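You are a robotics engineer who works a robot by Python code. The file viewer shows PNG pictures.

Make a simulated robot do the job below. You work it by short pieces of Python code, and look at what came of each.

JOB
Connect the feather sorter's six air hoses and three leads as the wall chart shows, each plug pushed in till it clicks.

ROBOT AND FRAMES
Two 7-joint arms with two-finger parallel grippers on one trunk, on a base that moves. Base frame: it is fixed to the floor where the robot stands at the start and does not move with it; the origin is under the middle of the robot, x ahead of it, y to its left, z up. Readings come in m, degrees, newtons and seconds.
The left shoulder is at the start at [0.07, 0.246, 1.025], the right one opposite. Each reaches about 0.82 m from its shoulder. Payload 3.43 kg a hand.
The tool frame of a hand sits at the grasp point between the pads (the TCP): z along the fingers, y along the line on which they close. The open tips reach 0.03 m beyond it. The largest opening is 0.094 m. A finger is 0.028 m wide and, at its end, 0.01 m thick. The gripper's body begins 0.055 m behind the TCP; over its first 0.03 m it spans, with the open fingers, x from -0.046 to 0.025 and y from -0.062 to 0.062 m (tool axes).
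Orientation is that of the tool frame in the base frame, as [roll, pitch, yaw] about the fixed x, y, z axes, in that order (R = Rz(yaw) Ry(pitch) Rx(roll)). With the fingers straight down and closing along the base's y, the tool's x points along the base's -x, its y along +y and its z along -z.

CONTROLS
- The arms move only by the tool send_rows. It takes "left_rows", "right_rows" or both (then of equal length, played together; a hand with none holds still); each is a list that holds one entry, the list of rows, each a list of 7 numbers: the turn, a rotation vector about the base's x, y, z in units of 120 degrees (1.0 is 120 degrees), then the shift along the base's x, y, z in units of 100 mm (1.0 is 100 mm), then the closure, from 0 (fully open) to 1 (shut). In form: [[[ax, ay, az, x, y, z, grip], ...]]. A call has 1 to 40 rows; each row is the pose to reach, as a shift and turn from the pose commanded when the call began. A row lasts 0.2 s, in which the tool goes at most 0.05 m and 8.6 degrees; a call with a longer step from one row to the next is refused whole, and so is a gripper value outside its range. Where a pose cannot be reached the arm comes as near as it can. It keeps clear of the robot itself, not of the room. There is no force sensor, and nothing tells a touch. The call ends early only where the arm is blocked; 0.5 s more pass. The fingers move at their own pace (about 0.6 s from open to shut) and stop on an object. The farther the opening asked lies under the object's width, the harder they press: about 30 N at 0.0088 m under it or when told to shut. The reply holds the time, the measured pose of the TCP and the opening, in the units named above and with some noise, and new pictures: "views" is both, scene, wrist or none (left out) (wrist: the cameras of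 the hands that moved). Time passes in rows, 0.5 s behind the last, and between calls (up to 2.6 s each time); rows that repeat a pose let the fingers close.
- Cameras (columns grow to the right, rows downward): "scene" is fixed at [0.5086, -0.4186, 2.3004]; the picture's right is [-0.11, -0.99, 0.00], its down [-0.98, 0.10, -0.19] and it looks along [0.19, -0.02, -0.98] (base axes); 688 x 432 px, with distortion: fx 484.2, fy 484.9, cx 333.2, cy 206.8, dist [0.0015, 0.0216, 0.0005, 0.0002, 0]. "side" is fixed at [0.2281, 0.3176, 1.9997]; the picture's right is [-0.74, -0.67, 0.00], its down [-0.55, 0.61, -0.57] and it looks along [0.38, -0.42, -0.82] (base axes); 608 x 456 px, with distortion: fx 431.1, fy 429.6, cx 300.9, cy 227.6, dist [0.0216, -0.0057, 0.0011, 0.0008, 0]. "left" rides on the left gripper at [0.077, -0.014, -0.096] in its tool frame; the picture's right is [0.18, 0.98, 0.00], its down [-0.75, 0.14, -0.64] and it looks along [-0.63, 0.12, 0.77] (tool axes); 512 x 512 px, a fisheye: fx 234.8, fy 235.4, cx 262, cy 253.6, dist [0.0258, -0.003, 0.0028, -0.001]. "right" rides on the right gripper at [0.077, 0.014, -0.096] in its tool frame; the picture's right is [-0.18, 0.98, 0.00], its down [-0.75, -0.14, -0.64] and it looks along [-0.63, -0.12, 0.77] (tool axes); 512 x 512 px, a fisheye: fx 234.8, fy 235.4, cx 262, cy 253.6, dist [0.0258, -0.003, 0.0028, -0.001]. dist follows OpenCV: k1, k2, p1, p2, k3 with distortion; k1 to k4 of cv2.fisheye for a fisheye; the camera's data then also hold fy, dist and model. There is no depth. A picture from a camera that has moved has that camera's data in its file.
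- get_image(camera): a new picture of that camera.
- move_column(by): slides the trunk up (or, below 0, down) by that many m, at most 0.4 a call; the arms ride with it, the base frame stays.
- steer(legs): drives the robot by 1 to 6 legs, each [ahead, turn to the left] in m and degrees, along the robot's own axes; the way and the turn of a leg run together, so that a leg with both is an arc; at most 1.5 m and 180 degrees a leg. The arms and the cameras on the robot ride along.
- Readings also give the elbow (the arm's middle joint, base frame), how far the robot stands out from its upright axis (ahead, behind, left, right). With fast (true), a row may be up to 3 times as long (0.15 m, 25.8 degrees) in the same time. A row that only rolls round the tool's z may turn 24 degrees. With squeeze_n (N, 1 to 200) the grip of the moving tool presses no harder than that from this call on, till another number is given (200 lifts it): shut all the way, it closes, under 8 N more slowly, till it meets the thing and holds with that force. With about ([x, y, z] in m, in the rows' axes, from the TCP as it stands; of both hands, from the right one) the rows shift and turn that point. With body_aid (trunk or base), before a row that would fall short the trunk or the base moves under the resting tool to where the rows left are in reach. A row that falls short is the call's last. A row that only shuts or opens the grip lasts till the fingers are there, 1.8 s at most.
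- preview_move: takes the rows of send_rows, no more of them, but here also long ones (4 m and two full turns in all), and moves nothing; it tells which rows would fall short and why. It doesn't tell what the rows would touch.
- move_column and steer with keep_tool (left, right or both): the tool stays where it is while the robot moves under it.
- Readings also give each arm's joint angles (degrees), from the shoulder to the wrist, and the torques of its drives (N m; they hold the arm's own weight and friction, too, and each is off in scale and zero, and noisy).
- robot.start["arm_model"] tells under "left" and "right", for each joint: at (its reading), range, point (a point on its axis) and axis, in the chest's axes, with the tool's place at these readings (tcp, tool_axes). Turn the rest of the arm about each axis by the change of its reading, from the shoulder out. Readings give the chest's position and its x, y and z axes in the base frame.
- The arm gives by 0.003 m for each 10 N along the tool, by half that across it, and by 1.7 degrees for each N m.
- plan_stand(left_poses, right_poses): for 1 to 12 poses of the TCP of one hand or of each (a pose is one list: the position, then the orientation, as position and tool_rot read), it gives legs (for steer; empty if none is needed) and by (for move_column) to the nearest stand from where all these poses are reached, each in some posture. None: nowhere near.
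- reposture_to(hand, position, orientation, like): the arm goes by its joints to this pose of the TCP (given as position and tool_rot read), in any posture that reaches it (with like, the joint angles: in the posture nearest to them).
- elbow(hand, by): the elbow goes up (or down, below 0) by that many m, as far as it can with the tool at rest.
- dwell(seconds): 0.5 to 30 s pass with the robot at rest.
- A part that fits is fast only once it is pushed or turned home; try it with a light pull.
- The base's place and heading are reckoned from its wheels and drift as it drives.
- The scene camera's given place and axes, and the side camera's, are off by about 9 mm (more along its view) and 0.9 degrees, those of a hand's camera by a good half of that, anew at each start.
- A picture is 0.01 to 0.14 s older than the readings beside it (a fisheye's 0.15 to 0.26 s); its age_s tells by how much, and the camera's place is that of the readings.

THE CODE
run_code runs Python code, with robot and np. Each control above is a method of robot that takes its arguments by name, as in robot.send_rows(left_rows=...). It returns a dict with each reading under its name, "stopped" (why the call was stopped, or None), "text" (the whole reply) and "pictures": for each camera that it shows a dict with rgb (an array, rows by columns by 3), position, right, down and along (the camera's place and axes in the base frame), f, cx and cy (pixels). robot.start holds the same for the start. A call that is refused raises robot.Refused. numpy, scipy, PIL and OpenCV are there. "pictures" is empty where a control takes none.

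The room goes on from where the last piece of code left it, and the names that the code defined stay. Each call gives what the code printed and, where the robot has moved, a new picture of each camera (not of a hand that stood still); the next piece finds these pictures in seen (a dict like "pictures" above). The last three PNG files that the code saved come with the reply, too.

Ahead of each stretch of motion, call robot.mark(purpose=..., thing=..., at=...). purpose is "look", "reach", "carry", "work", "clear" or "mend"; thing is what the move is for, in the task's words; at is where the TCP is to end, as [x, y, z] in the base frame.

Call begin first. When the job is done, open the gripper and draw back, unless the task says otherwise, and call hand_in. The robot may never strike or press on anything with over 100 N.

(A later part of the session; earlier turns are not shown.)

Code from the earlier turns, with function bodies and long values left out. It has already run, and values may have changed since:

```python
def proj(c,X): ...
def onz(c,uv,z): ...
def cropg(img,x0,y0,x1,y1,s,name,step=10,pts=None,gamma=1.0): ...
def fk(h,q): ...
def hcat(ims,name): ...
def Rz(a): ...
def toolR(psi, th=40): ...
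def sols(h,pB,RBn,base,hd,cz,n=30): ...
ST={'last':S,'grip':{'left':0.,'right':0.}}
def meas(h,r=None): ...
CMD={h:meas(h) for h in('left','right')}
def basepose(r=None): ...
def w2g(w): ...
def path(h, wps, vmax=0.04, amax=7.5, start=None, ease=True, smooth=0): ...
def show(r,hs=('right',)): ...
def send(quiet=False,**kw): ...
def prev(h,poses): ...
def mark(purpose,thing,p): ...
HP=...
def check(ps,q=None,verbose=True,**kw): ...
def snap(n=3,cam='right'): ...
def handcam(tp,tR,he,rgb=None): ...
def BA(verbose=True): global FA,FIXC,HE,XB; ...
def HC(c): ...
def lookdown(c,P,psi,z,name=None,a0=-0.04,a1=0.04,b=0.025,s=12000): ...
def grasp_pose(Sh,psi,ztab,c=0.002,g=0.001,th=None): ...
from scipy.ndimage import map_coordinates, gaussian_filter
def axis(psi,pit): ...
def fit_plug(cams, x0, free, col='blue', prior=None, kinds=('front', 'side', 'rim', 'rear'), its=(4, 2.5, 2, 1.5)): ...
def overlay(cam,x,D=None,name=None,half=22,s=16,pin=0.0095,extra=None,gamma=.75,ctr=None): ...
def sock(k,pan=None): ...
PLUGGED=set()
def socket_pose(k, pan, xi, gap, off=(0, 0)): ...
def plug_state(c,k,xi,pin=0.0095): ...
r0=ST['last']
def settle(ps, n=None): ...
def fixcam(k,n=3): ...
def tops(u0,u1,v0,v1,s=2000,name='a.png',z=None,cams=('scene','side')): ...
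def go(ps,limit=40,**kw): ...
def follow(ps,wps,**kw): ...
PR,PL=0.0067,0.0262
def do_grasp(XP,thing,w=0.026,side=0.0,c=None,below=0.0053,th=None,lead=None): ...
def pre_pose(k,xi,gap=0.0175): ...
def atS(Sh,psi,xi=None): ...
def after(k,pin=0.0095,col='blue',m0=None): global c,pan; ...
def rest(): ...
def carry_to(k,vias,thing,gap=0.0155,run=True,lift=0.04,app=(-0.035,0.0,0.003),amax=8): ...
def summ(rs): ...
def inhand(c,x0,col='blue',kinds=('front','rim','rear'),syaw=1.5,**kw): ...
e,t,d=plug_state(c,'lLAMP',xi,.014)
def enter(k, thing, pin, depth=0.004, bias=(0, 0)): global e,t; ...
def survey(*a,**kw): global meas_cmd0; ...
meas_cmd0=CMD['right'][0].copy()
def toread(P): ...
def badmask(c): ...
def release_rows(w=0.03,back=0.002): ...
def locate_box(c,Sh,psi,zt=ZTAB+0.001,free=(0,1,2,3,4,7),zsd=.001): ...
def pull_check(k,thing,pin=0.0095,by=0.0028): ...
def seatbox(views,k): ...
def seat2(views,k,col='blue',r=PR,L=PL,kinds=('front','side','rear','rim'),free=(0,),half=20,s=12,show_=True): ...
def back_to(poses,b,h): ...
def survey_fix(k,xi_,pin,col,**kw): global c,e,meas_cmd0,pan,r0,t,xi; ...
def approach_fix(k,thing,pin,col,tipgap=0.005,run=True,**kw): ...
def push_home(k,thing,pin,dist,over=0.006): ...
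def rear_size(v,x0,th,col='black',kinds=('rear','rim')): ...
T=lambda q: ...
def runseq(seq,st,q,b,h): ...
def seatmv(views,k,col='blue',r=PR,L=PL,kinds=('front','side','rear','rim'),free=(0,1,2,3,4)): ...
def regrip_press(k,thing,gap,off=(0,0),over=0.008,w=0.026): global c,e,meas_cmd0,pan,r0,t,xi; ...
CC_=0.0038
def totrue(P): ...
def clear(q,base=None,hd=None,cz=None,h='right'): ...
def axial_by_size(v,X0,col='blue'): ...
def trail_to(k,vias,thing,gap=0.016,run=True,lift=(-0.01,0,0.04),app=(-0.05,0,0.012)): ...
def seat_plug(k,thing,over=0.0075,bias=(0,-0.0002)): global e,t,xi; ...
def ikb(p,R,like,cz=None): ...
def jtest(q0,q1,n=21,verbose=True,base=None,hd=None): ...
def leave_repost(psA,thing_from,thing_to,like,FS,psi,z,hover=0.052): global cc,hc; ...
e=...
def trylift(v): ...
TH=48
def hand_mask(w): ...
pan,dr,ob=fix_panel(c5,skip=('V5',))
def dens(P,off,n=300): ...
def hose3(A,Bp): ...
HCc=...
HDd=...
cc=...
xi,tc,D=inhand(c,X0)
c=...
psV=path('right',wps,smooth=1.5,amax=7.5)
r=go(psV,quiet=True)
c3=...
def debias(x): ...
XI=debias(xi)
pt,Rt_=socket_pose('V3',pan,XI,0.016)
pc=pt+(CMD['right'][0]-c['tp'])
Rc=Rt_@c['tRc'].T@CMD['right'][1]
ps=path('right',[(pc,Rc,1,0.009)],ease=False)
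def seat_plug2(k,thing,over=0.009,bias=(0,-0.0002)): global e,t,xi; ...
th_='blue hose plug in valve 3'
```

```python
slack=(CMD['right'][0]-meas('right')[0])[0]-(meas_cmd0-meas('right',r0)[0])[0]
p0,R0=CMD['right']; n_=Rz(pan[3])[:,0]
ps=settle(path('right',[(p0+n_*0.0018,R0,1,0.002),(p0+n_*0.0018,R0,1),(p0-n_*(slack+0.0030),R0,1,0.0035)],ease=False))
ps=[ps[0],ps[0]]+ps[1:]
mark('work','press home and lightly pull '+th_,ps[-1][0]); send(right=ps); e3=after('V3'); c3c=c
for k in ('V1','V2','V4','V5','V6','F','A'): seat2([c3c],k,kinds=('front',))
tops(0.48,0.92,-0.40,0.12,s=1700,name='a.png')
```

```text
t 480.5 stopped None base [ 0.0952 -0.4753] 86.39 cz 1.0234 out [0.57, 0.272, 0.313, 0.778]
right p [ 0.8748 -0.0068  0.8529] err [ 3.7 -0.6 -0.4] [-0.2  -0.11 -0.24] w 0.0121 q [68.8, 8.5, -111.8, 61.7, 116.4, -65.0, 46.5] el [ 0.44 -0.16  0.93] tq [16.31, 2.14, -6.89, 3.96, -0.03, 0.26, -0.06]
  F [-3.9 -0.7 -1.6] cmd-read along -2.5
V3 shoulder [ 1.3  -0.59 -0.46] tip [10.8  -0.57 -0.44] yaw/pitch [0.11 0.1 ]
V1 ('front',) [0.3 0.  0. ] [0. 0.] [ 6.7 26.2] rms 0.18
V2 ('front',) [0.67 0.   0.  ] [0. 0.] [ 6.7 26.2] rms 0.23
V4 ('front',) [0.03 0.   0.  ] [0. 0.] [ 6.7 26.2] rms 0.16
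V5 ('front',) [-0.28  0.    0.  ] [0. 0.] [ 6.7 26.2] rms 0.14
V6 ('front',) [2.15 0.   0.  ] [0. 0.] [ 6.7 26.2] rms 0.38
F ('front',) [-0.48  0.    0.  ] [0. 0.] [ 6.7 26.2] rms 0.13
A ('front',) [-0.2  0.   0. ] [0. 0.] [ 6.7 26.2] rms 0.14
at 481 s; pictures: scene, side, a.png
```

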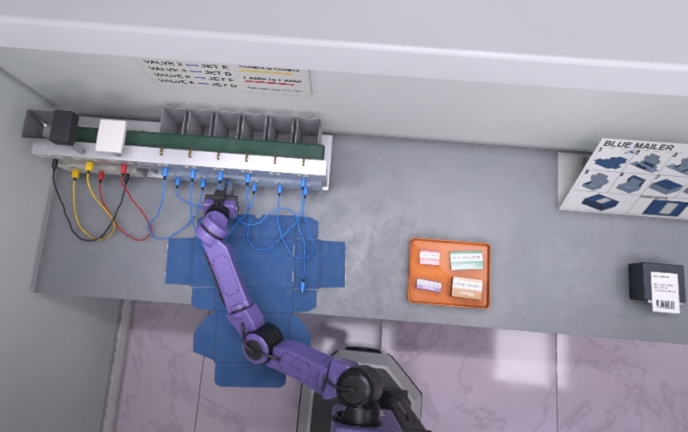

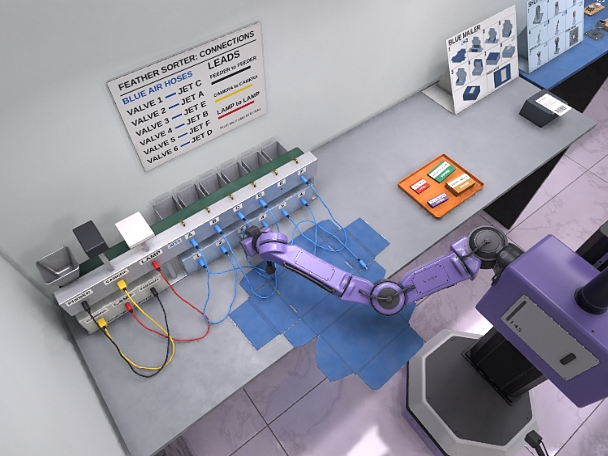

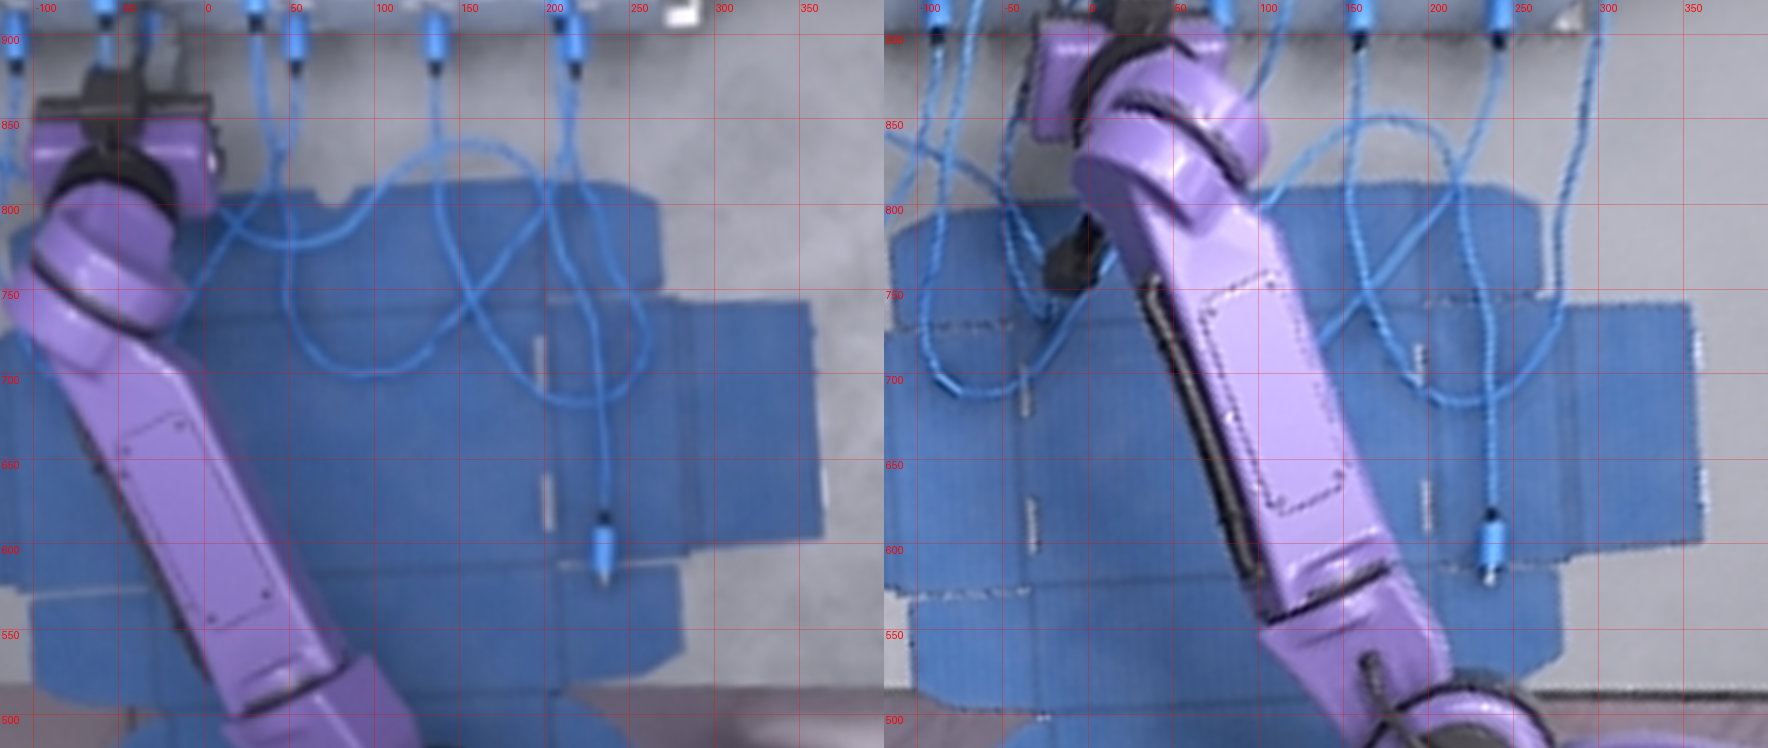

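```python
PLUGGED.add('V3'); PAN=pan.copy(); print(PAN)
cs=fixcam('scene',10); cd=fixcam('side',10)
cropg(cs['rgb'],230,170,350,300,8,'a.png',10); cropg(cd['rgb'],270,165,400,285,8,'b.png',10)
```

```text
[ 0.9155  0.1524  0.8291 -2.1953]
at 481 s; pictures: a.png, b.png
```

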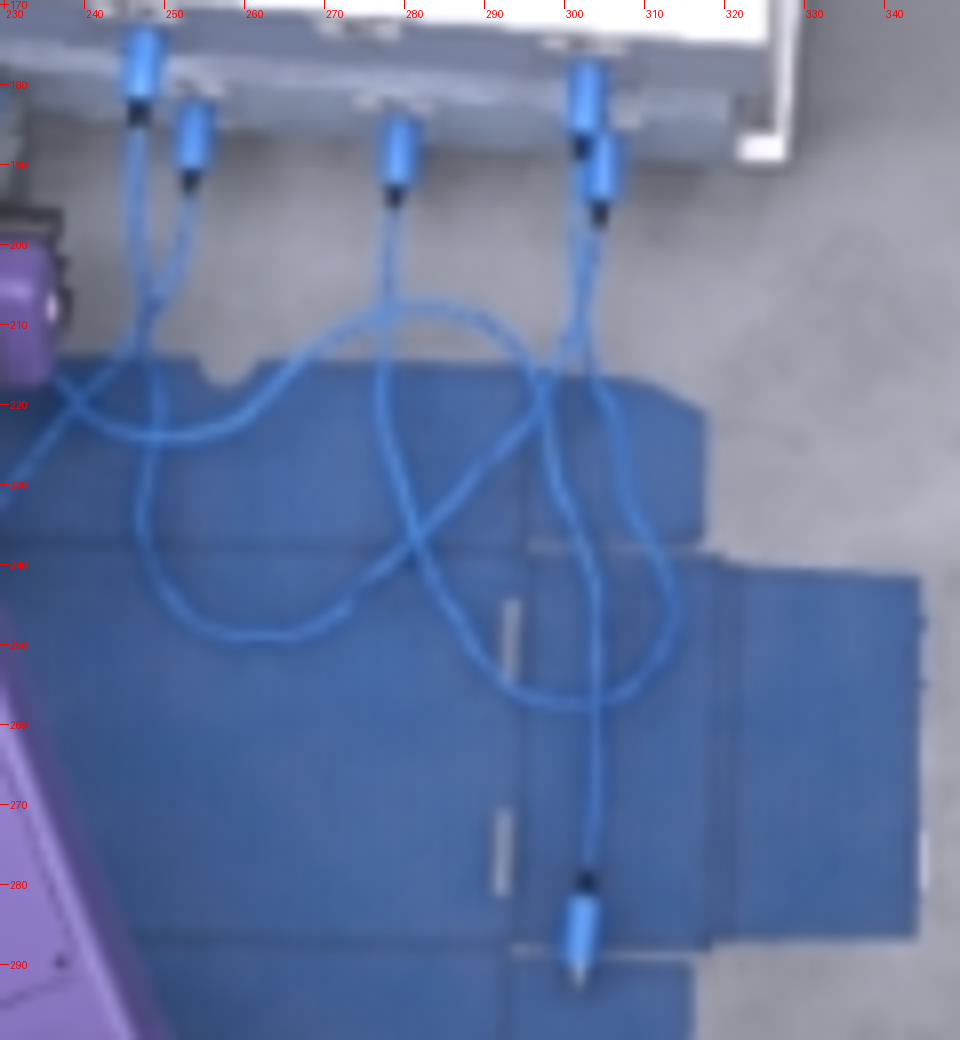

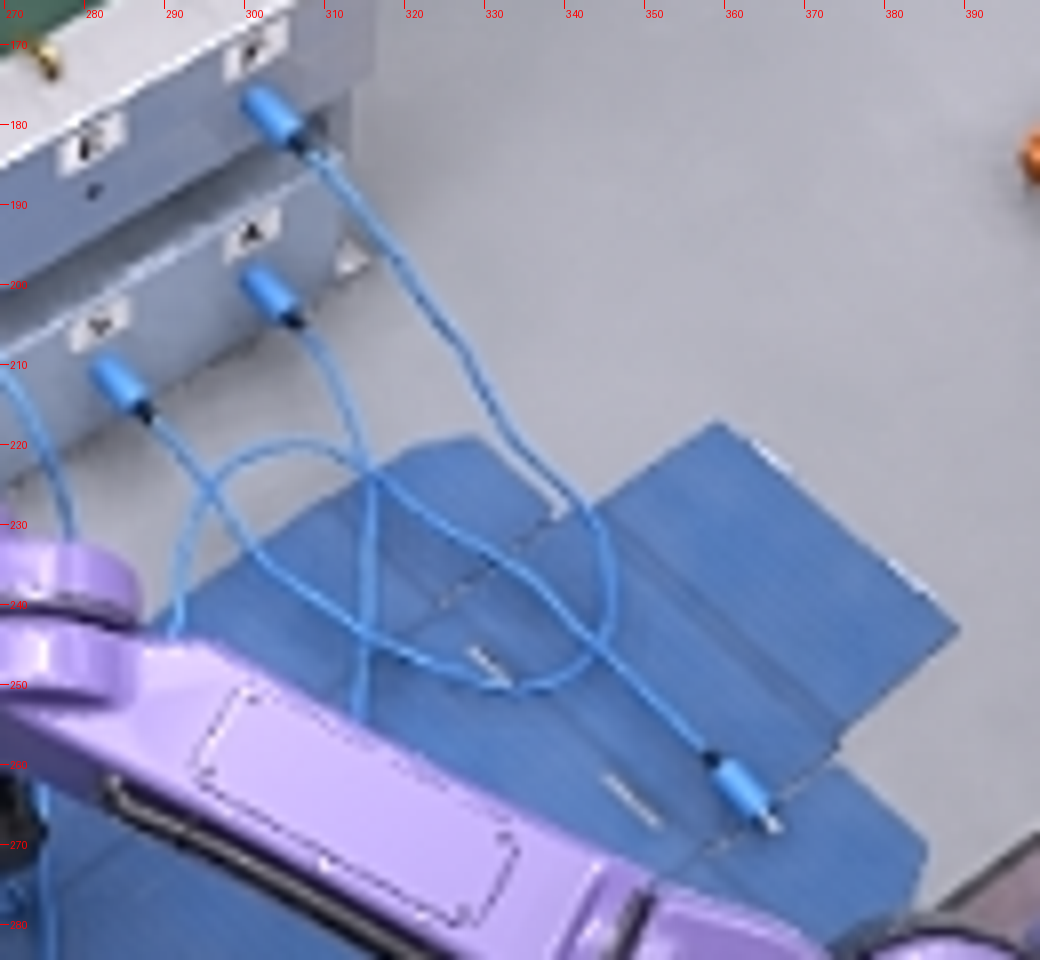

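```python
def dens2(P,off,sc,n=300):
    P=np.array(P,float)/sc+off; s=np.r_[0,np.cumsum(np.linalg.norm(np.diff(P,axis=0),axis=1))]; t=np.linspace(0,s[-1],n)
    return np.c_[np.interp(t,s,P[:,0]),np.interp(t,s,P[:,1])]
def hose3b(A,Bp,n=14):
    out=[]; Bd=dens2(Bp,(269.5,164.5),8)
    for a in dens2(A,(229.5,169.5),8,n):
        zs=np.linspace(0.775,0.96,186); X=np.array([onz(cs,a,z)[0] for z in zs]); q=proj(cd,X)
        d=np.linalg.norm(q[:,None]-Bd[None],axis=2).min(1); i=d.argmin(); out.append(np.r_[X[i],d[i]])
    return np.array(out)
HF=hose3b([(582,160),(580,250),(585,330),(597,385),(615,430),(625,500),(655,550),(675,610),(660,670)],[(305,150),(360,210),(410,280),(465,355),(510,440),(560,485),(597,525),(612,590),(600,645)])
HX=hose3b([(590,865),(597,760),(597,660),(597,590),(575,520),(552,460),(540,390),(510,335),(440,305)],[(705,750),(650,695),(600,645),(545,585),(480,550),(420,510),(370,470),(300,440),(230,465)])
print((HF*[1e3,1e3,1e3,1]).round().astype(int).tolist()); print((HX*[1e3,1e3,1e3,1]).round().astype(int).tolist())
psiE=179+(PAN[3]+0.28); FS=np.r_[toread([0.597,-0.236])+axis(psiE,0)[:2]*PL/2,0.7893]; print(FS,psiE)
pg,Rg=grasp_pose(FS,psiE,0.7893-0.0053,c=CC_); b0,h0=basepose(); FL=Rz(180)
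for nm,R in (('std',Rg),('flip',Rg@FL)):
    ss=sols('right',pg,R,b0,h0,1.024,n=150); ss=[(q,el,m,clear(q,b0,h0)) for q,el,m in ss if el[2]>0.95]
    print(nm,len(ss))
    for q,el,m,cl in sorted(ss,key=lambda s:-s[2])[:30:3]: print('   ',q.round(),el.round(2),round(m),round(cl[0],3),cl[1:])
```

```text
[[866, -221, 942, 0], [851, -222, 940, 0], [837, -223, 937, 0], [824, -224, 929, 0], [811, -226, 920, 0], [798, -229, 909, 0], [786, -233, 895, 0], [775, -238, 876, 0], [763, -240, 860, 0], [751, -246, 844, 0], [740, -254, 830, 0], [727, -259, 818, 0], [713, -260, 803, 0], [700, -256, 775, 0]]
[[622, -236, 789, 0], [640, -236, 789, 0], [659, -236, 790, 0], [677, -234, 792, 0], [695, -233, 795, 0], [713, -232, 800, 0], [732, -229, 796, 0], [749, -222, 799, 0], [765, -214, 805, 0], [782, -208, 811, 0], [800, -203, 814, 0], [815, -194, 818, 0], [824, -180, 824, 0], [831, -162, 820, 0]]
[ 0.5833 -0.2507  0.7893] 177.0847043333503
std 58
    [ 66. 117.  90.  99. 107. 108.  26.] [ 0.61 -0.53  1.07] 30 0.024 ('hand', 'bench')
    [  55.  117.   96.   99.   -1. -104.  -91.] [ 0.61 -0.52  1.09] 30 0.024 ('hand', 'bench')
    [ 39. 119. 105.  99. 123. 100.  20.] [ 0.61 -0.5   1.12] 28 0.024 ('hand', 'bench')
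    [  37.  119.  106.   99.    5. -100. -100.] [ 0.61 -0.5   1.12] 28 0.024 ('hand', 'bench')
    [ 29. 120. 110.  99. 129.  97.  17.] [ 0.61 -0.49  1.14] 27 0.024 ('hand', 'bench')
    [110. 122.  67.  99.  78. 129.  27.] [ 0.6  -0.55  0.97] 25 0.024 ('hand', 'bench')
    [ 113.  122.   66.   99.   -9. -131.  -58.] [ 0.6  -0.55  0.96] 25 0.024 ('hand', 'bench')
    [116. 123.  65.  99.  73. 133.  26.] [ 0.6  -0.55  0.95] 24 0.024 ('hand', 'bench')
    [  16.  123.  116.   99.   15.  -95. -111.] [ 0.6  -0.46  1.16] 24 0.024 ('hand', 'bench')
    [ 105.   16.  -70.   99.  118. -142. -145.] [ 0.47 -0.16  1.08] 22 0.024 ('hand', 'bench')
flip 43
    [ 124.   24.  -62.   99.   87. -118.   30.] [ 0.5  -0.21  1.15] 45 0.039 ('hand', 'bench')
    [ 119.   22.  -64.   99.   94. -123.   30.] [ 0.49 -0.2   1.14] 41 0.038 ('hand', 'bench')
    [ 136.   30.  -58.   99.   71. -107.   32.] [ 0.52 -0.26  1.18] 34 0.038 ('hand', 'bench')
    [  47.  118.  101.   99.    2. -102.   85.] [ 0.61 -0.51  1.1 ] 29 0.038 ('hand', 'bench')
    [ 37. 119. 106.  99.   5. -99.  80.] [ 0.61 -0.5   1.12] 28 0.039 ('hand', 'bench')
    [ 107.   17.  -69.   99.  113. -138.   34.] [ 0.47 -0.17  1.09] 26 0.039 ('hand', 'bench')
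    [ 107.   17.  -69.   99.  114. -138.   34.] [ 0.47 -0.17  1.09] 26 0.039 ('hand', 'bench')
    [  6. 126. 119.  99.  21. -94.  63.] [ 0.59 -0.44  1.17] 21 0.038 ('hand', 'bench')
    [  83.  118.   81.   99.   98.  114. -153.] [ 0.61 -0.55  1.03] 19 0.039 ('hand', 'bench')
    [152.  39. -56.  99.  51. -98.  41.] [ 0.55 -0.32  1.2 ] 18 0.039 ('hand', 'bench')
at 481 s; pictures: none, as the robot has not moved
```

```python
_toolR=toolR if '_toolR' not in globals() else _toolR
FLIP=False
def toolR(psi,th=40): return _toolR(psi,th)@(Rz(180) if FLIP else np.eye(3))
def grasp_pose(Sh,psi,ztab,c=0.002,g=0.001,th=None):
    th=TH if th is None else th
    R=toolR(psi,th); d=Rz(psi)[:,0]
    L=np.array([Sh[0],Sh[1],ztab+g])-(0.028*np.cos(np.radians(th))+c)*d
    return L-R@np.array([-0.014 if FLIP else 0.014,0,0.03]),R
FLIP=True; RL=toolR(0,48)
pg,Rg=grasp_pose(FS,psiE,0.7893-0.0053,c=CC_); p0,R0=CMD['right']; G=w2g(0.028); print(pg)
psA=follow(release_rows(w=0.028),[(p0+[-0.05,-0.005,0.018],R0,G,0.022),(np.array([0.735,-0.035,0.94]),_toolR(0,40),G),(np.array([0.65,-0.17,0.96]),_toolR(-2,-5),G),(pg+[0,0,0.085],Rg,G),(pg+[0,0,0.048],Rg,w2g(0.026),0.025)],smooth=1.3,amax=8)
rs=check(psA); summ(rs); print(len(psA),[round(x_[2][2],2) for x_ in rs[::3]]); qH=rs[-1][0]
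print(prev('right',psA))
XI=np.array([0.0345,0,-0.025,0,0,PR,PL])
viasE=[([0.62,-0.245,0.92],-140),([0.69,-0.215,0.965],-85),([0.78,-0.185,0.955],-30)]
pt,Rt_=pre_pose('E',XI,0.018)
al=runseq({'down':[(pg,Rg,G)],'carry':[(pg+[0,0,0.04],Rg,1,0.025)]+[(*atS(P,a),1) for P,a in viasE]+[(pt+[-0.035,0,0.003],Rt_,1),(pt+[0.025,0,0],Rt_,1)]},psA[-1][:2],qH,b0,h0)
```

```text
[ 0.6187 -0.2525  0.8155]
sim ok True end q [ 114.   15.  -73.  101.  112. -143.   39.] el [ 0.46 -0.17  1.12] clear 0.049 ('hand', 'sorter')
    min [  69.  -16. -112.   61.  111. -145.   34.] max [118.  15. -73. 105. 118. -65.  46.]
22 [np.float64(0.93), np.float64(0.93), np.float64(0.94), np.float64(1.01), np.float64(1.08), np.float64(1.13), np.float64(1.15), np.float64(1.12)]
preview 22 every row is in reach
True
down sim ok True end q [ 106.   17.  -69.   99.  115. -139.   34.] el [ 0.47 -0.17  1.09] clear 0.039 ('hand', 'bench')
    min [ 106.   16.  -71.   99.  113. -141.   34.] max [ 110.   17.  -69.  100.  115. -139.   36.]
carry sim ok True end q [  66.   12. -120.   93.  144.  -89. -155.] el [ 0.45 -0.17  0.93] clear 0.051 ('hand', 'bench')
    min [  64.   -6. -127.   80.   99. -156. -156.] max [113.  16. -70. 105. 144. -89.  37.]
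at 481 s; pictures: scene, side
```

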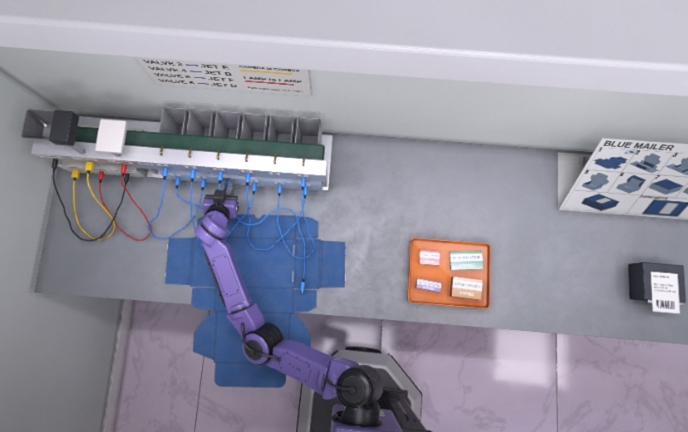

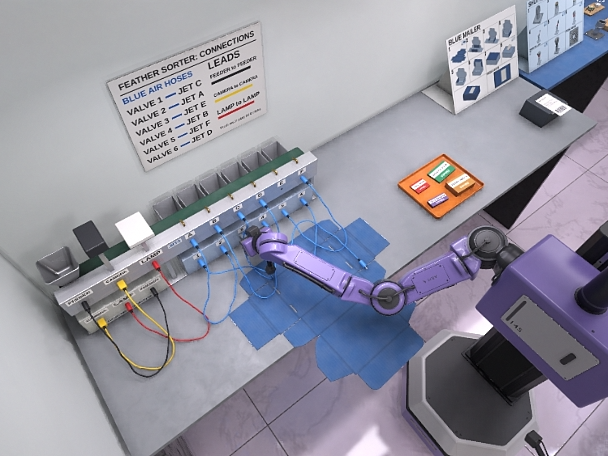

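```python
psA=follow(release_rows(w=0.028),[(p0+[-0.05,-0.005,0.018],R0,G,0.022),(np.array([0.735,-0.035,0.95]),_toolR(0,40),G)],smooth=1.3,amax=8)
rs=check(psA); qA=rs[-1][0]
for like in ([136,26,-62,101,72,-112,36],[146,32,-60,101,60,-105,40],[156,38,-60,101,48,-100,46]):
    qh,ok=ikb(pg+[0,0,0.048],Rg,like); print(qh.round(),ok); jtest(qA,qh)
    al=runseq({'down':[(pg,Rg,G)],'carry':[(pg+[0,0,0.04],Rg,1,0.025)]+[(*atS(P,a),1) for P,a in viasE]+[(pt+[-0.035,0,0.003],Rt_,1),(pt+[0.025,0,0],Rt_,1)]},(pg+[0,0,0.048],Rg),qh,b0,h0)
```

```text
sim ok True end q [  79.  -15. -113.   93.  116.  -85.   38.] el [ 0.31 -0.13  0.98] clear 0.049 ('hand', 'sorter')
[ 140.   25.  -63.  101.   74. -115.   37.] True
  dev 0.107 sink 0.001 clear 0.061 ('wrist', 'sorter') max [ 0.77 -0.04  0.95]
down sim ok True end q [ 134.   29.  -59.   99.   73. -109.   32.] el [ 0.52 -0.25  1.18] clear 0.039 ('hand', 'bench')
    min [ 134.   27.  -61.   99.   73. -112.   32.] max [ 137.   29.  -59.  100.   73. -109.   34.]
carry sim ok True end q [166.  29. -45.  93. -64. -42. -79.] el [ 0.51 -0.35  1.25] clear 0.051 ('hand', 'bench')
    min [ 136.    9.  -61.   80.  -64. -134.  -79.] max [167.  29. -37. 105.  73. -41.  36.]
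[ 150.   30.  -61.  101.   62. -108.   41.] True
  dev 0.124 sink 0.001 clear 0.057 ('wrist', 'sorter') max [ 0.78 -0.04  0.96]
down sim ok True end q [ 144.   35.  -57.   99.   60. -102.   36.] el [ 0.54 -0.29  1.2 ] clear 0.039 ('hand', 'bench')
    min [ 144.   32.  -59.   99.   60. -105.   36.] max [ 147.   35.  -57.  100.   61. -102.   39.]
carry sim ok True end q [166.  29. -45.  93. -64. -42. -79.] el [ 0.51 -0.35  1.25] clear 0.051 ('hand', 'bench')
    min [ 146.   19.  -59.   80.  -64. -133.  -79.] max [167.  34. -23. 105.  61. -41.  42.]
[ 160.   35.  -59.  101.   51. -103.   47.] True
  dev 0.141 sink 0.002 clear 0.052 ('wrist', 'sorter') max [ 0.78 -0.04  0.97]
down sim ok True end q [155.  41. -56.  99.  48. -97.  42.] el [ 0.56 -0.33  1.2 ] clear 0.039 ('hand', 'bench')
    min [ 155.   38.  -58.   99.   48. -100.   42.] max [158.  41. -56. 100.  49. -97.  45.]
carry sim ok True end q [166.  29. -45.  93. -64. -42. -79.] el [ 0.51 -0.35  1.25] clear 0.051 ('hand', 'bench')
    min [ 153.   19.  -57.   80.  -64. -137.  -79.] max [167.  43. -13. 105.  49. -41.  49.]
at 481 s; pictures: none, as the robot has not moved
```

```python
HOS=np.vstack([np.array([np.interp(np.linspace(0,13,60),np.arange(14),H[:,i]) for i in range(3)]).T for H in (HF,HDd,HCc,HX)])
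FP=np.array([[x,y,z] for x in(-.014,.014) for y in(-.025,-.014,.014,.025) for z in(0.03,0,-0.03)])
def hoseclear(q0,q1):
    o_=np.r_[b0,1.024]; Rb=Rz(h0); out=[]
    for s_ in np.linspace(0,1,11):
        q=np.array(q0)*(1-s_)+np.array(q1)*s_; p,R,pts,_=fk('right',np.radians(q)); P=Rb@p+o_; R=Rb@R
        X=totrue(P+np.vstack([HP,FP])@R.T); w=totrue(pts[5]@Rb.T+o_)
        out.append((P.round(2).tolist(),round(np.linalg.norm(X[:,None]-HOS[None],axis=2).min(),3),round(np.linalg.norm(w-HOS,axis=1).min(),3),round(X[:,2].min(),3)))
    for o in out: print(o)
psA=follow(release_rows(w=0.028),[(p0+[-0.05,-0.005,0.018],R0,G,0.022),(np.array([0.72,-0.04,0.96]),_toolR(0,35),G)],smooth=1.3,amax=8)
rs=check(psA); qA=rs[-1][0]
qh,ok=ikb(pg+[0,0,0.048],Rg,[134,22,-65,101,80,-120,36]); print(qh.round()); hoseclear(qA,qh)
```

```text
sim ok True end q [  83.  -16. -112.   93.  116.  -91.   38.] el [ 0.31 -0.13  1.  ] clear 0.049 ('hand', 'sorter')
[ 134.   23.  -65.  101.   81. -120.   36.]
([0.72, -0.04, 0.96], np.float64(0.069), np.float64(0.289), np.float64(0.928))
([0.74, -0.08, 0.96], np.float64(0.051), np.float64(0.268), np.float64(0.924))
([0.75, -0.13, 0.95], np.float64(0.039), np.float64(0.252), np.float64(0.916))
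([0.75, -0.16, 0.94], np.float64(0.062), np.float64(0.24), np.float64(0.905))
([0.74, -0.19, 0.93], np.float64(0.045), np.float64(0.223), np.float64(0.891))
([0.73, -0.22, 0.91], np.float64(0.036), np.float64(0.194), np.float64(0.877))
([0.71, -0.24, 0.9], np.float64(0.04), np.float64(0.168), np.float64(0.86))
([0.69, -0.25, 0.88], np.float64(0.038), np.float64(0.144), np.float64(0.846))
([0.67, -0.25, 0.87], np.float64(0.043), np.float64(0.123), np.float64(0.837))
([0.64, -0.25, 0.87], np.float64(0.045), np.float64(0.104), np.float64(0.832))
([0.62, -0.25, 0.86], np.float64(0.049), np.float64(0.088), np.float64(0.834))
at 481 s; pictures: none, as the robot has not moved
```

```python
leave_repost(psA,th_,'free plug of the valve 3 hose',[134,23,-65,101,81,-120,36],FS,psiE,0.7893,hover=0.048)
hc=HC(cc); fr_,rr_=proj(hc,[FS,FS-axis(psiE,0)*PL]); x_,y_=((fr_+rr_)/2).astype(int); cropg(cc['rgb'],x_-45,y_-50,x_+45,y_+50,10,'b.png',5,pts=[fr_,rr_])
```

```text
preview 10 every row is in reach
[ 134.   23.  -65.  101.   81. -120.   36.] True
  dev 0.088 sink 0.0 clear 0.064 ('wrist', 'sorter') max [ 0.75 -0.04  0.96]
t 485.3 stopped None base [ 0.0952 -0.4753] 86.49 cz 1.0229 out [0.417, 0.272, 0.314, 0.703]
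right p [ 0.6193 -0.2509  0.8636] err [0.5 1.6 0.1] [0.14 0.09 0.16] w 0.0283 q [137.9, 23.9, -63.9, 101.0, 76.4, -116.4, 36.2] el [ 0.5  -0.25  1.2 ] tq [9.54, -7.17, -3.57, -4.65, -0.05, -0.53, 0.02]
[268.1346 218.0624] [271.721  246.4598]
at 486 s; pictures: scene, right, side, b.png
```

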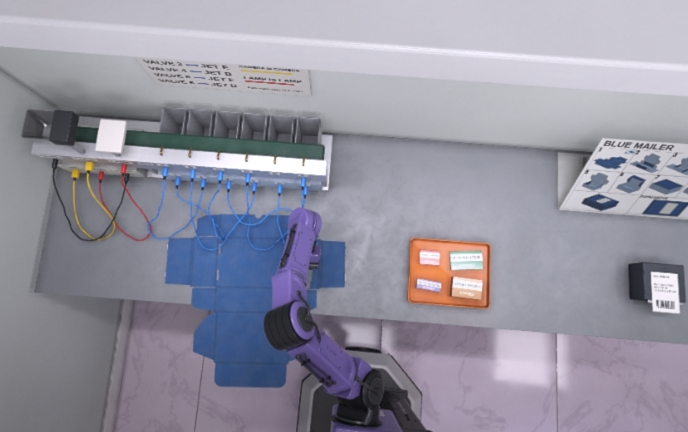

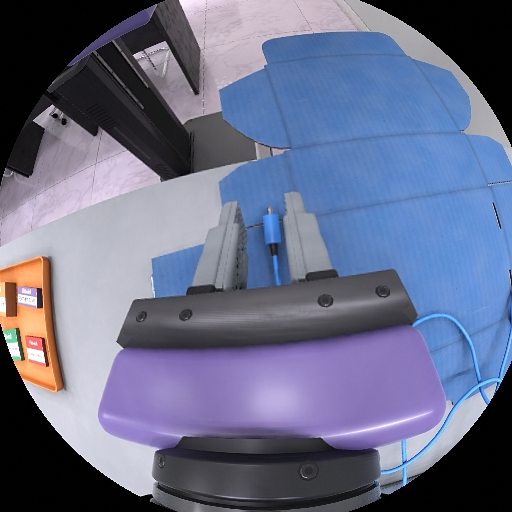

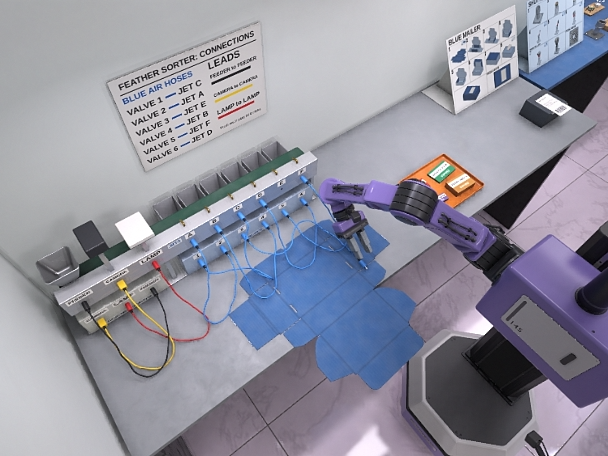

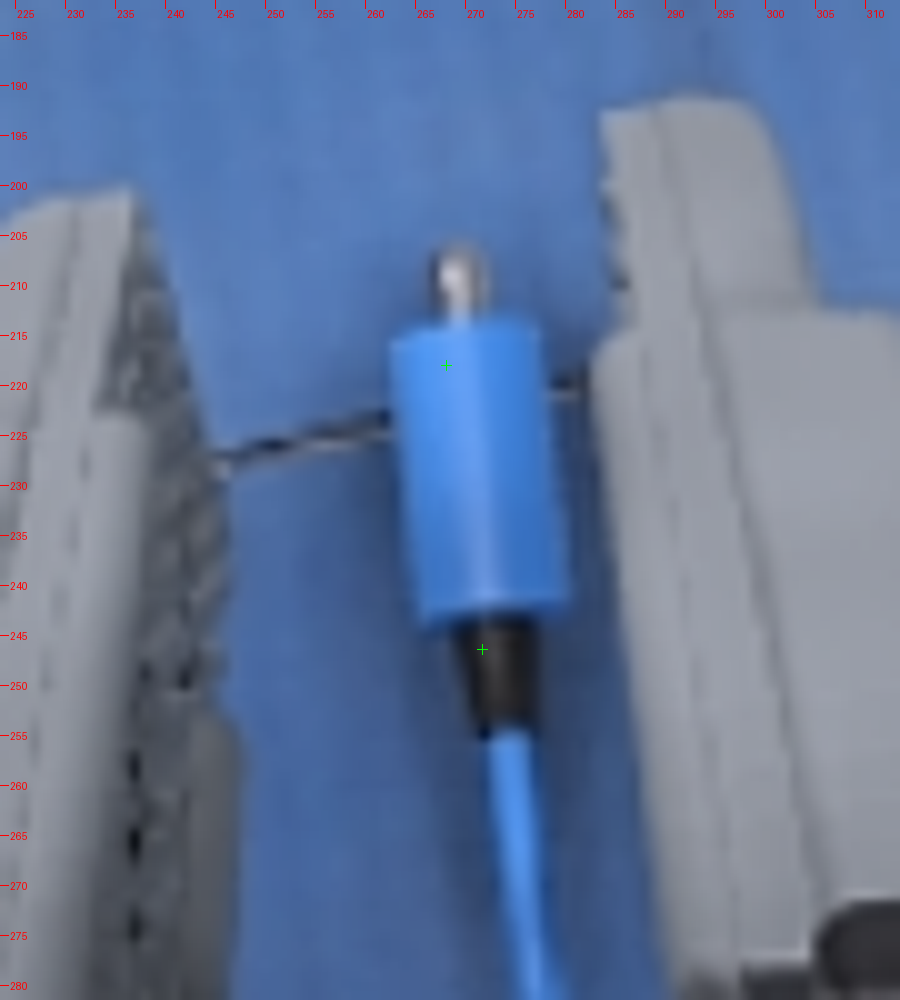

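```python
def fit_top(cam,x0,z,zsd,free=(0,1,2,3),kinds=('front','side')):
    return fit_plug([cam],x0,list(free),'blue',kinds=kinds,prior=lambda y:[(y[2]-z)/zsd],its=(3,2,1.5))
Q=onz(hc,[[273,244],[269.7,216]],0.7890); dd=Q[1]-Q[0]; ps_=np.degrees(np.arctan2(dd[1],dd[0])); print(np.linalg.norm(dd),ps_)
x,rms,D=fit_top(hc,np.r_[Q[1],ps_,0,PR,PL],0.7890,1e-4); print(x,rms)
x2,rms2,_=fit_top(hc,x,0.7890,1e-4,free=(0,1,2,3,5)); print(x2,rms2)
hcat([overlay(hc,x,D[0],half=28,s=14,pin=0.0095),lookdown(hc,x[:3],x[3],0.789,a0=-0.045,a1=0.02,b=0.02,s=16000)],'a.png'); XP=x.copy()
```

```text
0.025931693612385637 176.52184213057322
[  0.5814  -0.2486   0.789  175.6312   0.       0.0067   0.0262] 0.19188043407784422
[  0.5814  -0.2486   0.789  175.6248   0.       0.0067   0.0262] 0.18631232623719643
at 486 s; pictures: a.png
```

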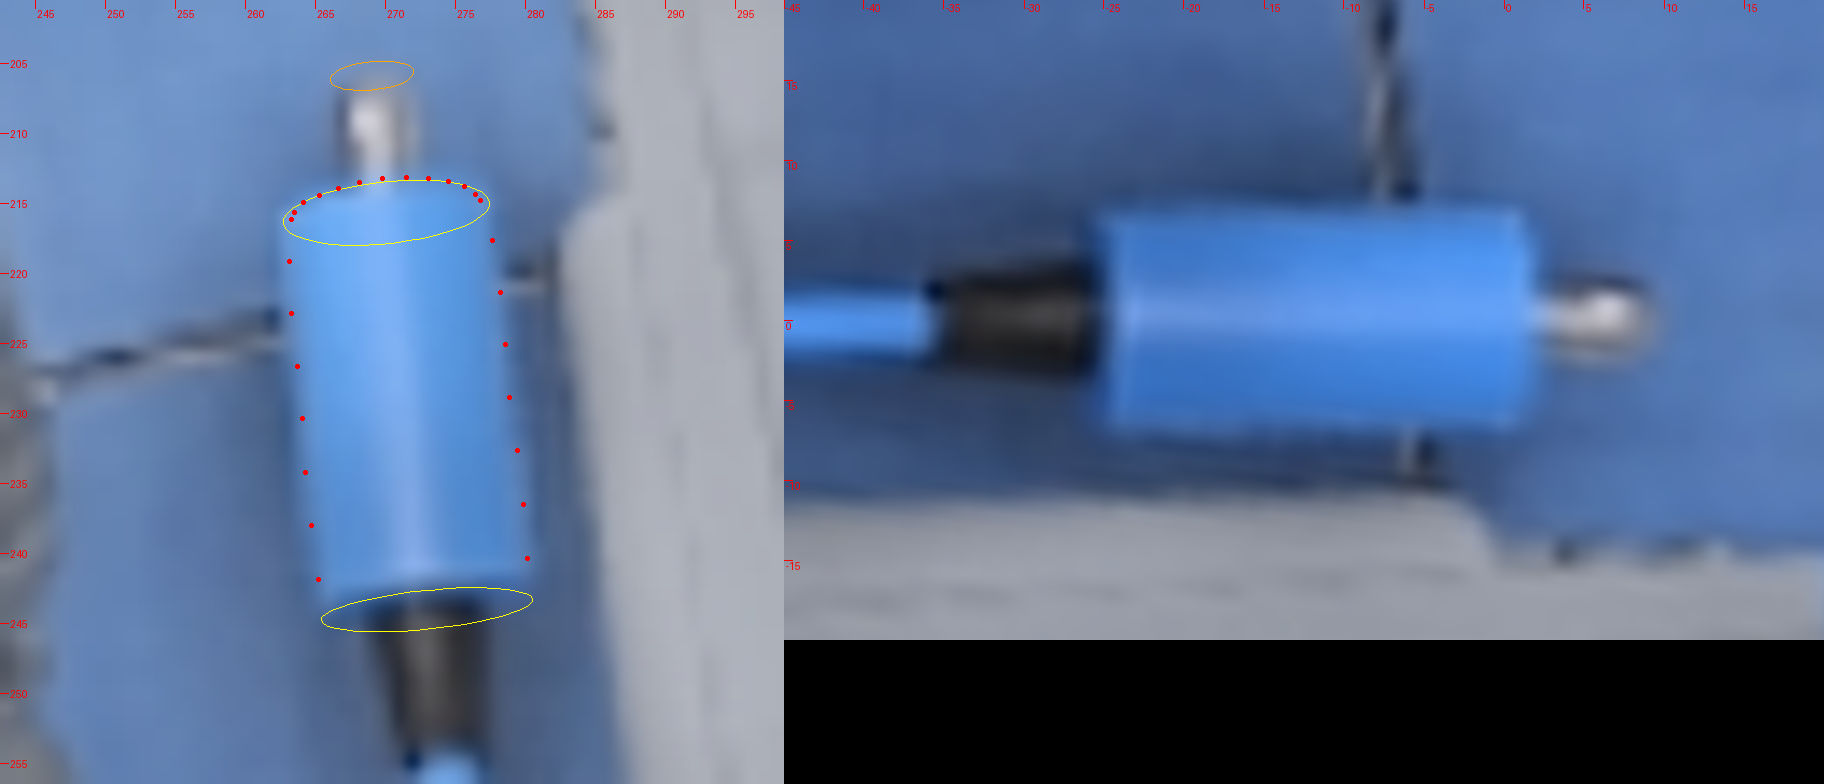

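```python
th_='blue hose plug in jet E'
X0,c=do_grasp(XP,th_,w=0.026,below=0.0050); cg=c; print(X0, c['tp'])
tc=handcam(np.zeros(3),RL,HE,c['rgb']); q_=proj(tc,X0[:3])[0]; print(q_)
overlay(tc,X0,None,'a.png',half=32,s=12,pin=0.0095)
```

```text
sim ok True end q [ 132.   28.  -60.  100.   77. -110.   31.] el [ 0.52 -0.24  1.17] clear 0.038 ('hand', 'bench')
t 487.7 stopped None base [ 0.0952 -0.4753] 86.49 cz 1.0236 out [0.417, 0.272, 0.314, 0.704]
right p [ 0.6162 -0.254   0.8149] err [ 0.3 -1.2  0.5] [0.15 0.19 0.12] w 0.0126 q [131.5, 28.0, -60.0, 100.2, 77.4, -110.1, 30.9] el [ 0.52 -0.24  1.18] tq [9.31, -6.55, -3.76, -3.86, -0.06, -0.43, -0.05]
expected in hand [ 35.   -2.8 -26. ]
[ 0.035   0.     -0.026   0.     -0.1001  0.0067  0.0262] [ 0.6162 -0.254   0.8149]
[263.0386 200.1958]
at 488 s; pictures: scene, right, side, a.png
```

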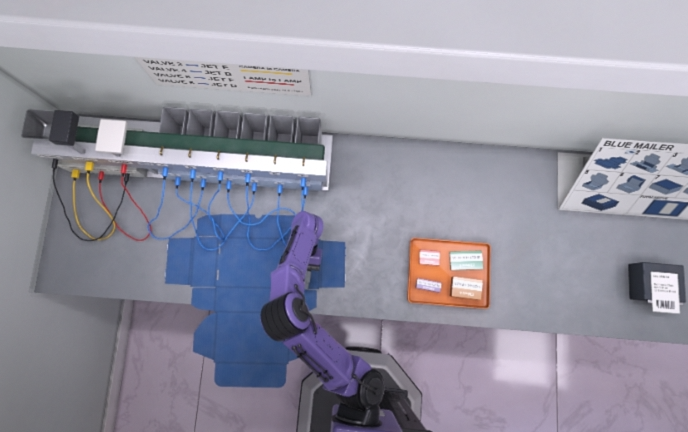

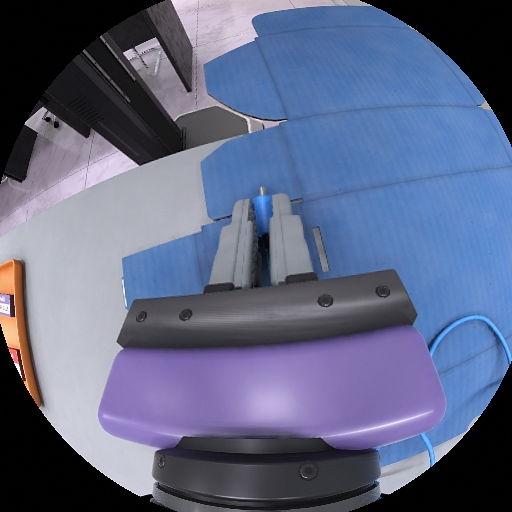

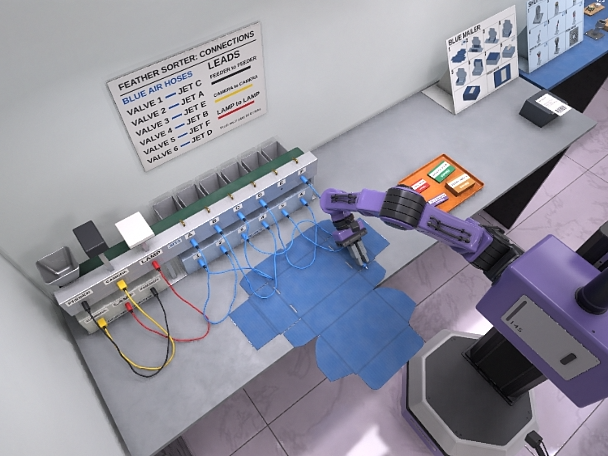

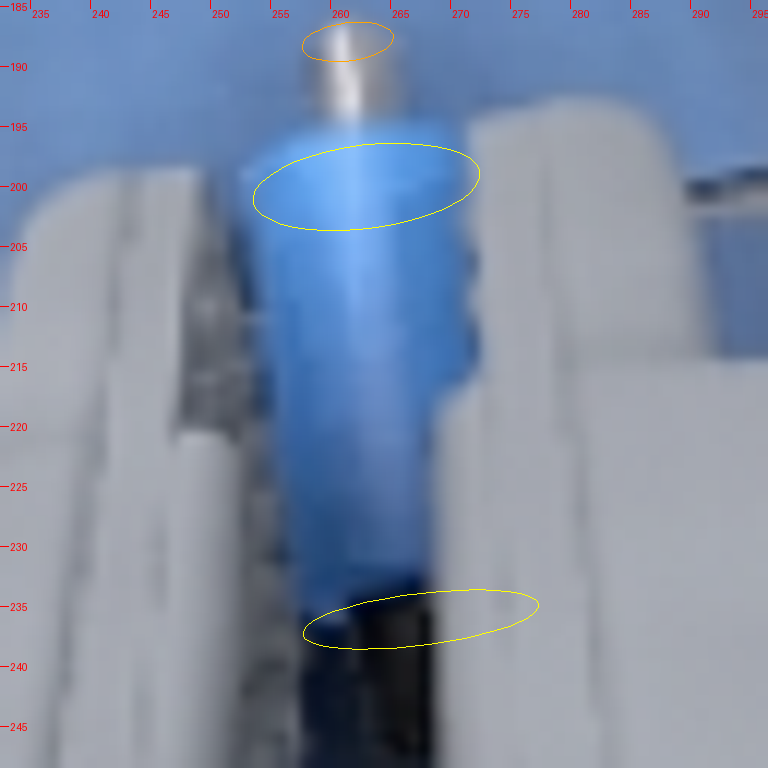

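```python
def pin_centre(tc,x):
    # lateral place of the metal pin from its two edges (grey on blue or on the panel)
    d=axis(x[3],x[4]); ys=np.linspace(-0.005,0.005,101); f=tc['rgb'].astype(float); pr=[]
    for s in (0.0045,0.0055,0.0065):
        q=proj(tc,x[:3]+d*s+ys[:,None]*np.array([0,1,0])); pr.append(map_coordinates(f[...,0]-f[...,2],q[:,::-1].T,order=3))
    pr=np.mean(pr,0); w=np.clip(pr-(pr.max()+np.r_[pr[:8],pr[-8:]].mean())/2,0,None)>0
    return ys[w].mean(),np.ptp(ys[w])
x,rms,D=fit_plug([tc],[0.0355,0,-0.0262,0,0,PR,PL],[0,1],'blue',kinds=('front',),its=(2.5,2,1.5)); print(x,rms); print(pin_centre(tc,x))
hcat([overlay(tc,x,D[0],half=32,s=12,pin=0.0095),lookdown(tc,x[:3],0,x[2],a0=-0.04,a1=0.015,b=0.02,s=18000)],'a.png')
XI=x.copy()
carry_to('E',viasE,th_,gap=0.02,run=False)
```

```text
[ 0.0363  0.0003 -0.0262  0.      0.      0.0067  0.0262] 0.25999689971402157
(np.float64(-0.00039999999999999986), np.float64(0.0048000000000000004))
sim ok True end q [162.  20. -48.  99. -57. -34. -81.] el [ 0.47 -0.33  1.27] clear 0.05 ('hand', 'bench')
q6 [-111, -119, -126, -133, -135, -131, -123, -112, -97, -82, -67, -51, -38, -34]
preview 28 every row is in reach
at 488 s; pictures: scene, side, a.png
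```

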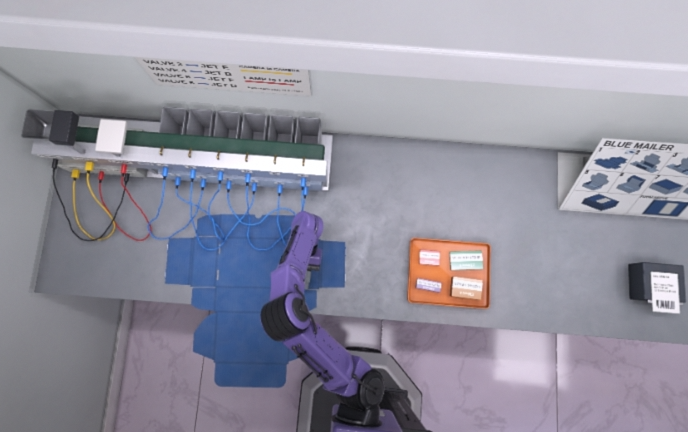

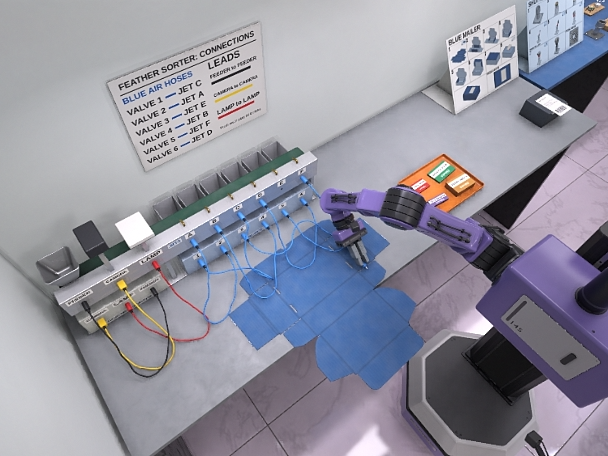

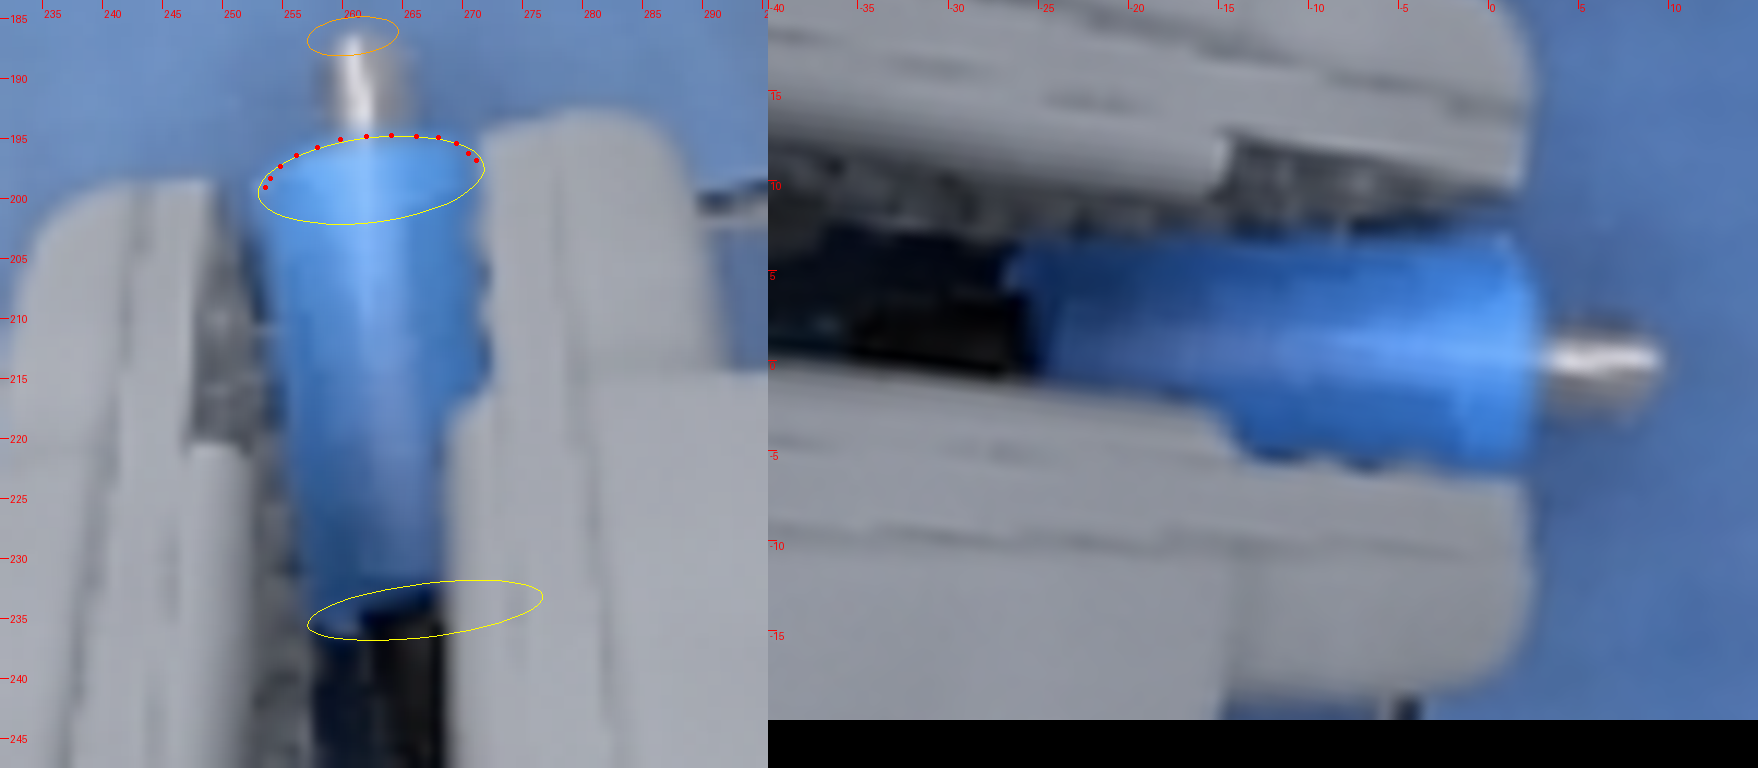

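```python
XI=np.array([0.0363,-0.0001,-0.0262,0,0,PR,PL])
if carry_to('E',viasE,th_,gap=0.02):
    meas_cmd0=CMD['right'][0].copy(); c=snap(6); r0=ST['last']; cE=c; hc=HC(c)
    pts=[proj(hc,sock(k,PAN))[0] for k in ('C','D','E','F')]; print(pts)
    cropg(c['rgb'],130,100,430,280,5,'b.png',10,pts=pts)
```

```text
sim ok True end q [162.  20. -48.  99. -57. -34. -81.] el [ 0.47 -0.33  1.27] clear 0.05 ('hand', 'bench')
q6 [-111, -119, -126, -133, -135, -131, -123, -112, -97, -82, -67, -51, -38, -34]
preview 28 every row is in reach
t 494.4 stopped None base [ 0.0952 -0.4753] 86.49 cz 1.0232 out [0.417, 0.272, 0.314, 0.761]
right p [ 0.8465 -0.1661  0.9688] err [-0.4 -1.  -1.5] [ 0.14  0.09 -0.26] w 0.0127 q [159.2, 17.2, -49.4, 99.7, -52.0, -30.8, -84.2] el [ 0.46 -0.31  1.27] tq [9.76, -9.25, -0.67, -7.74, -0.31, 0.0, -0.02]
[array([ 92.4684, 214.7328]), array([160.3908, 194.0522]), array([257.8179, 172.5097]), array([363.9345, 159.0835])]
at 494 s; pictures: scene, right, side, b.png
```

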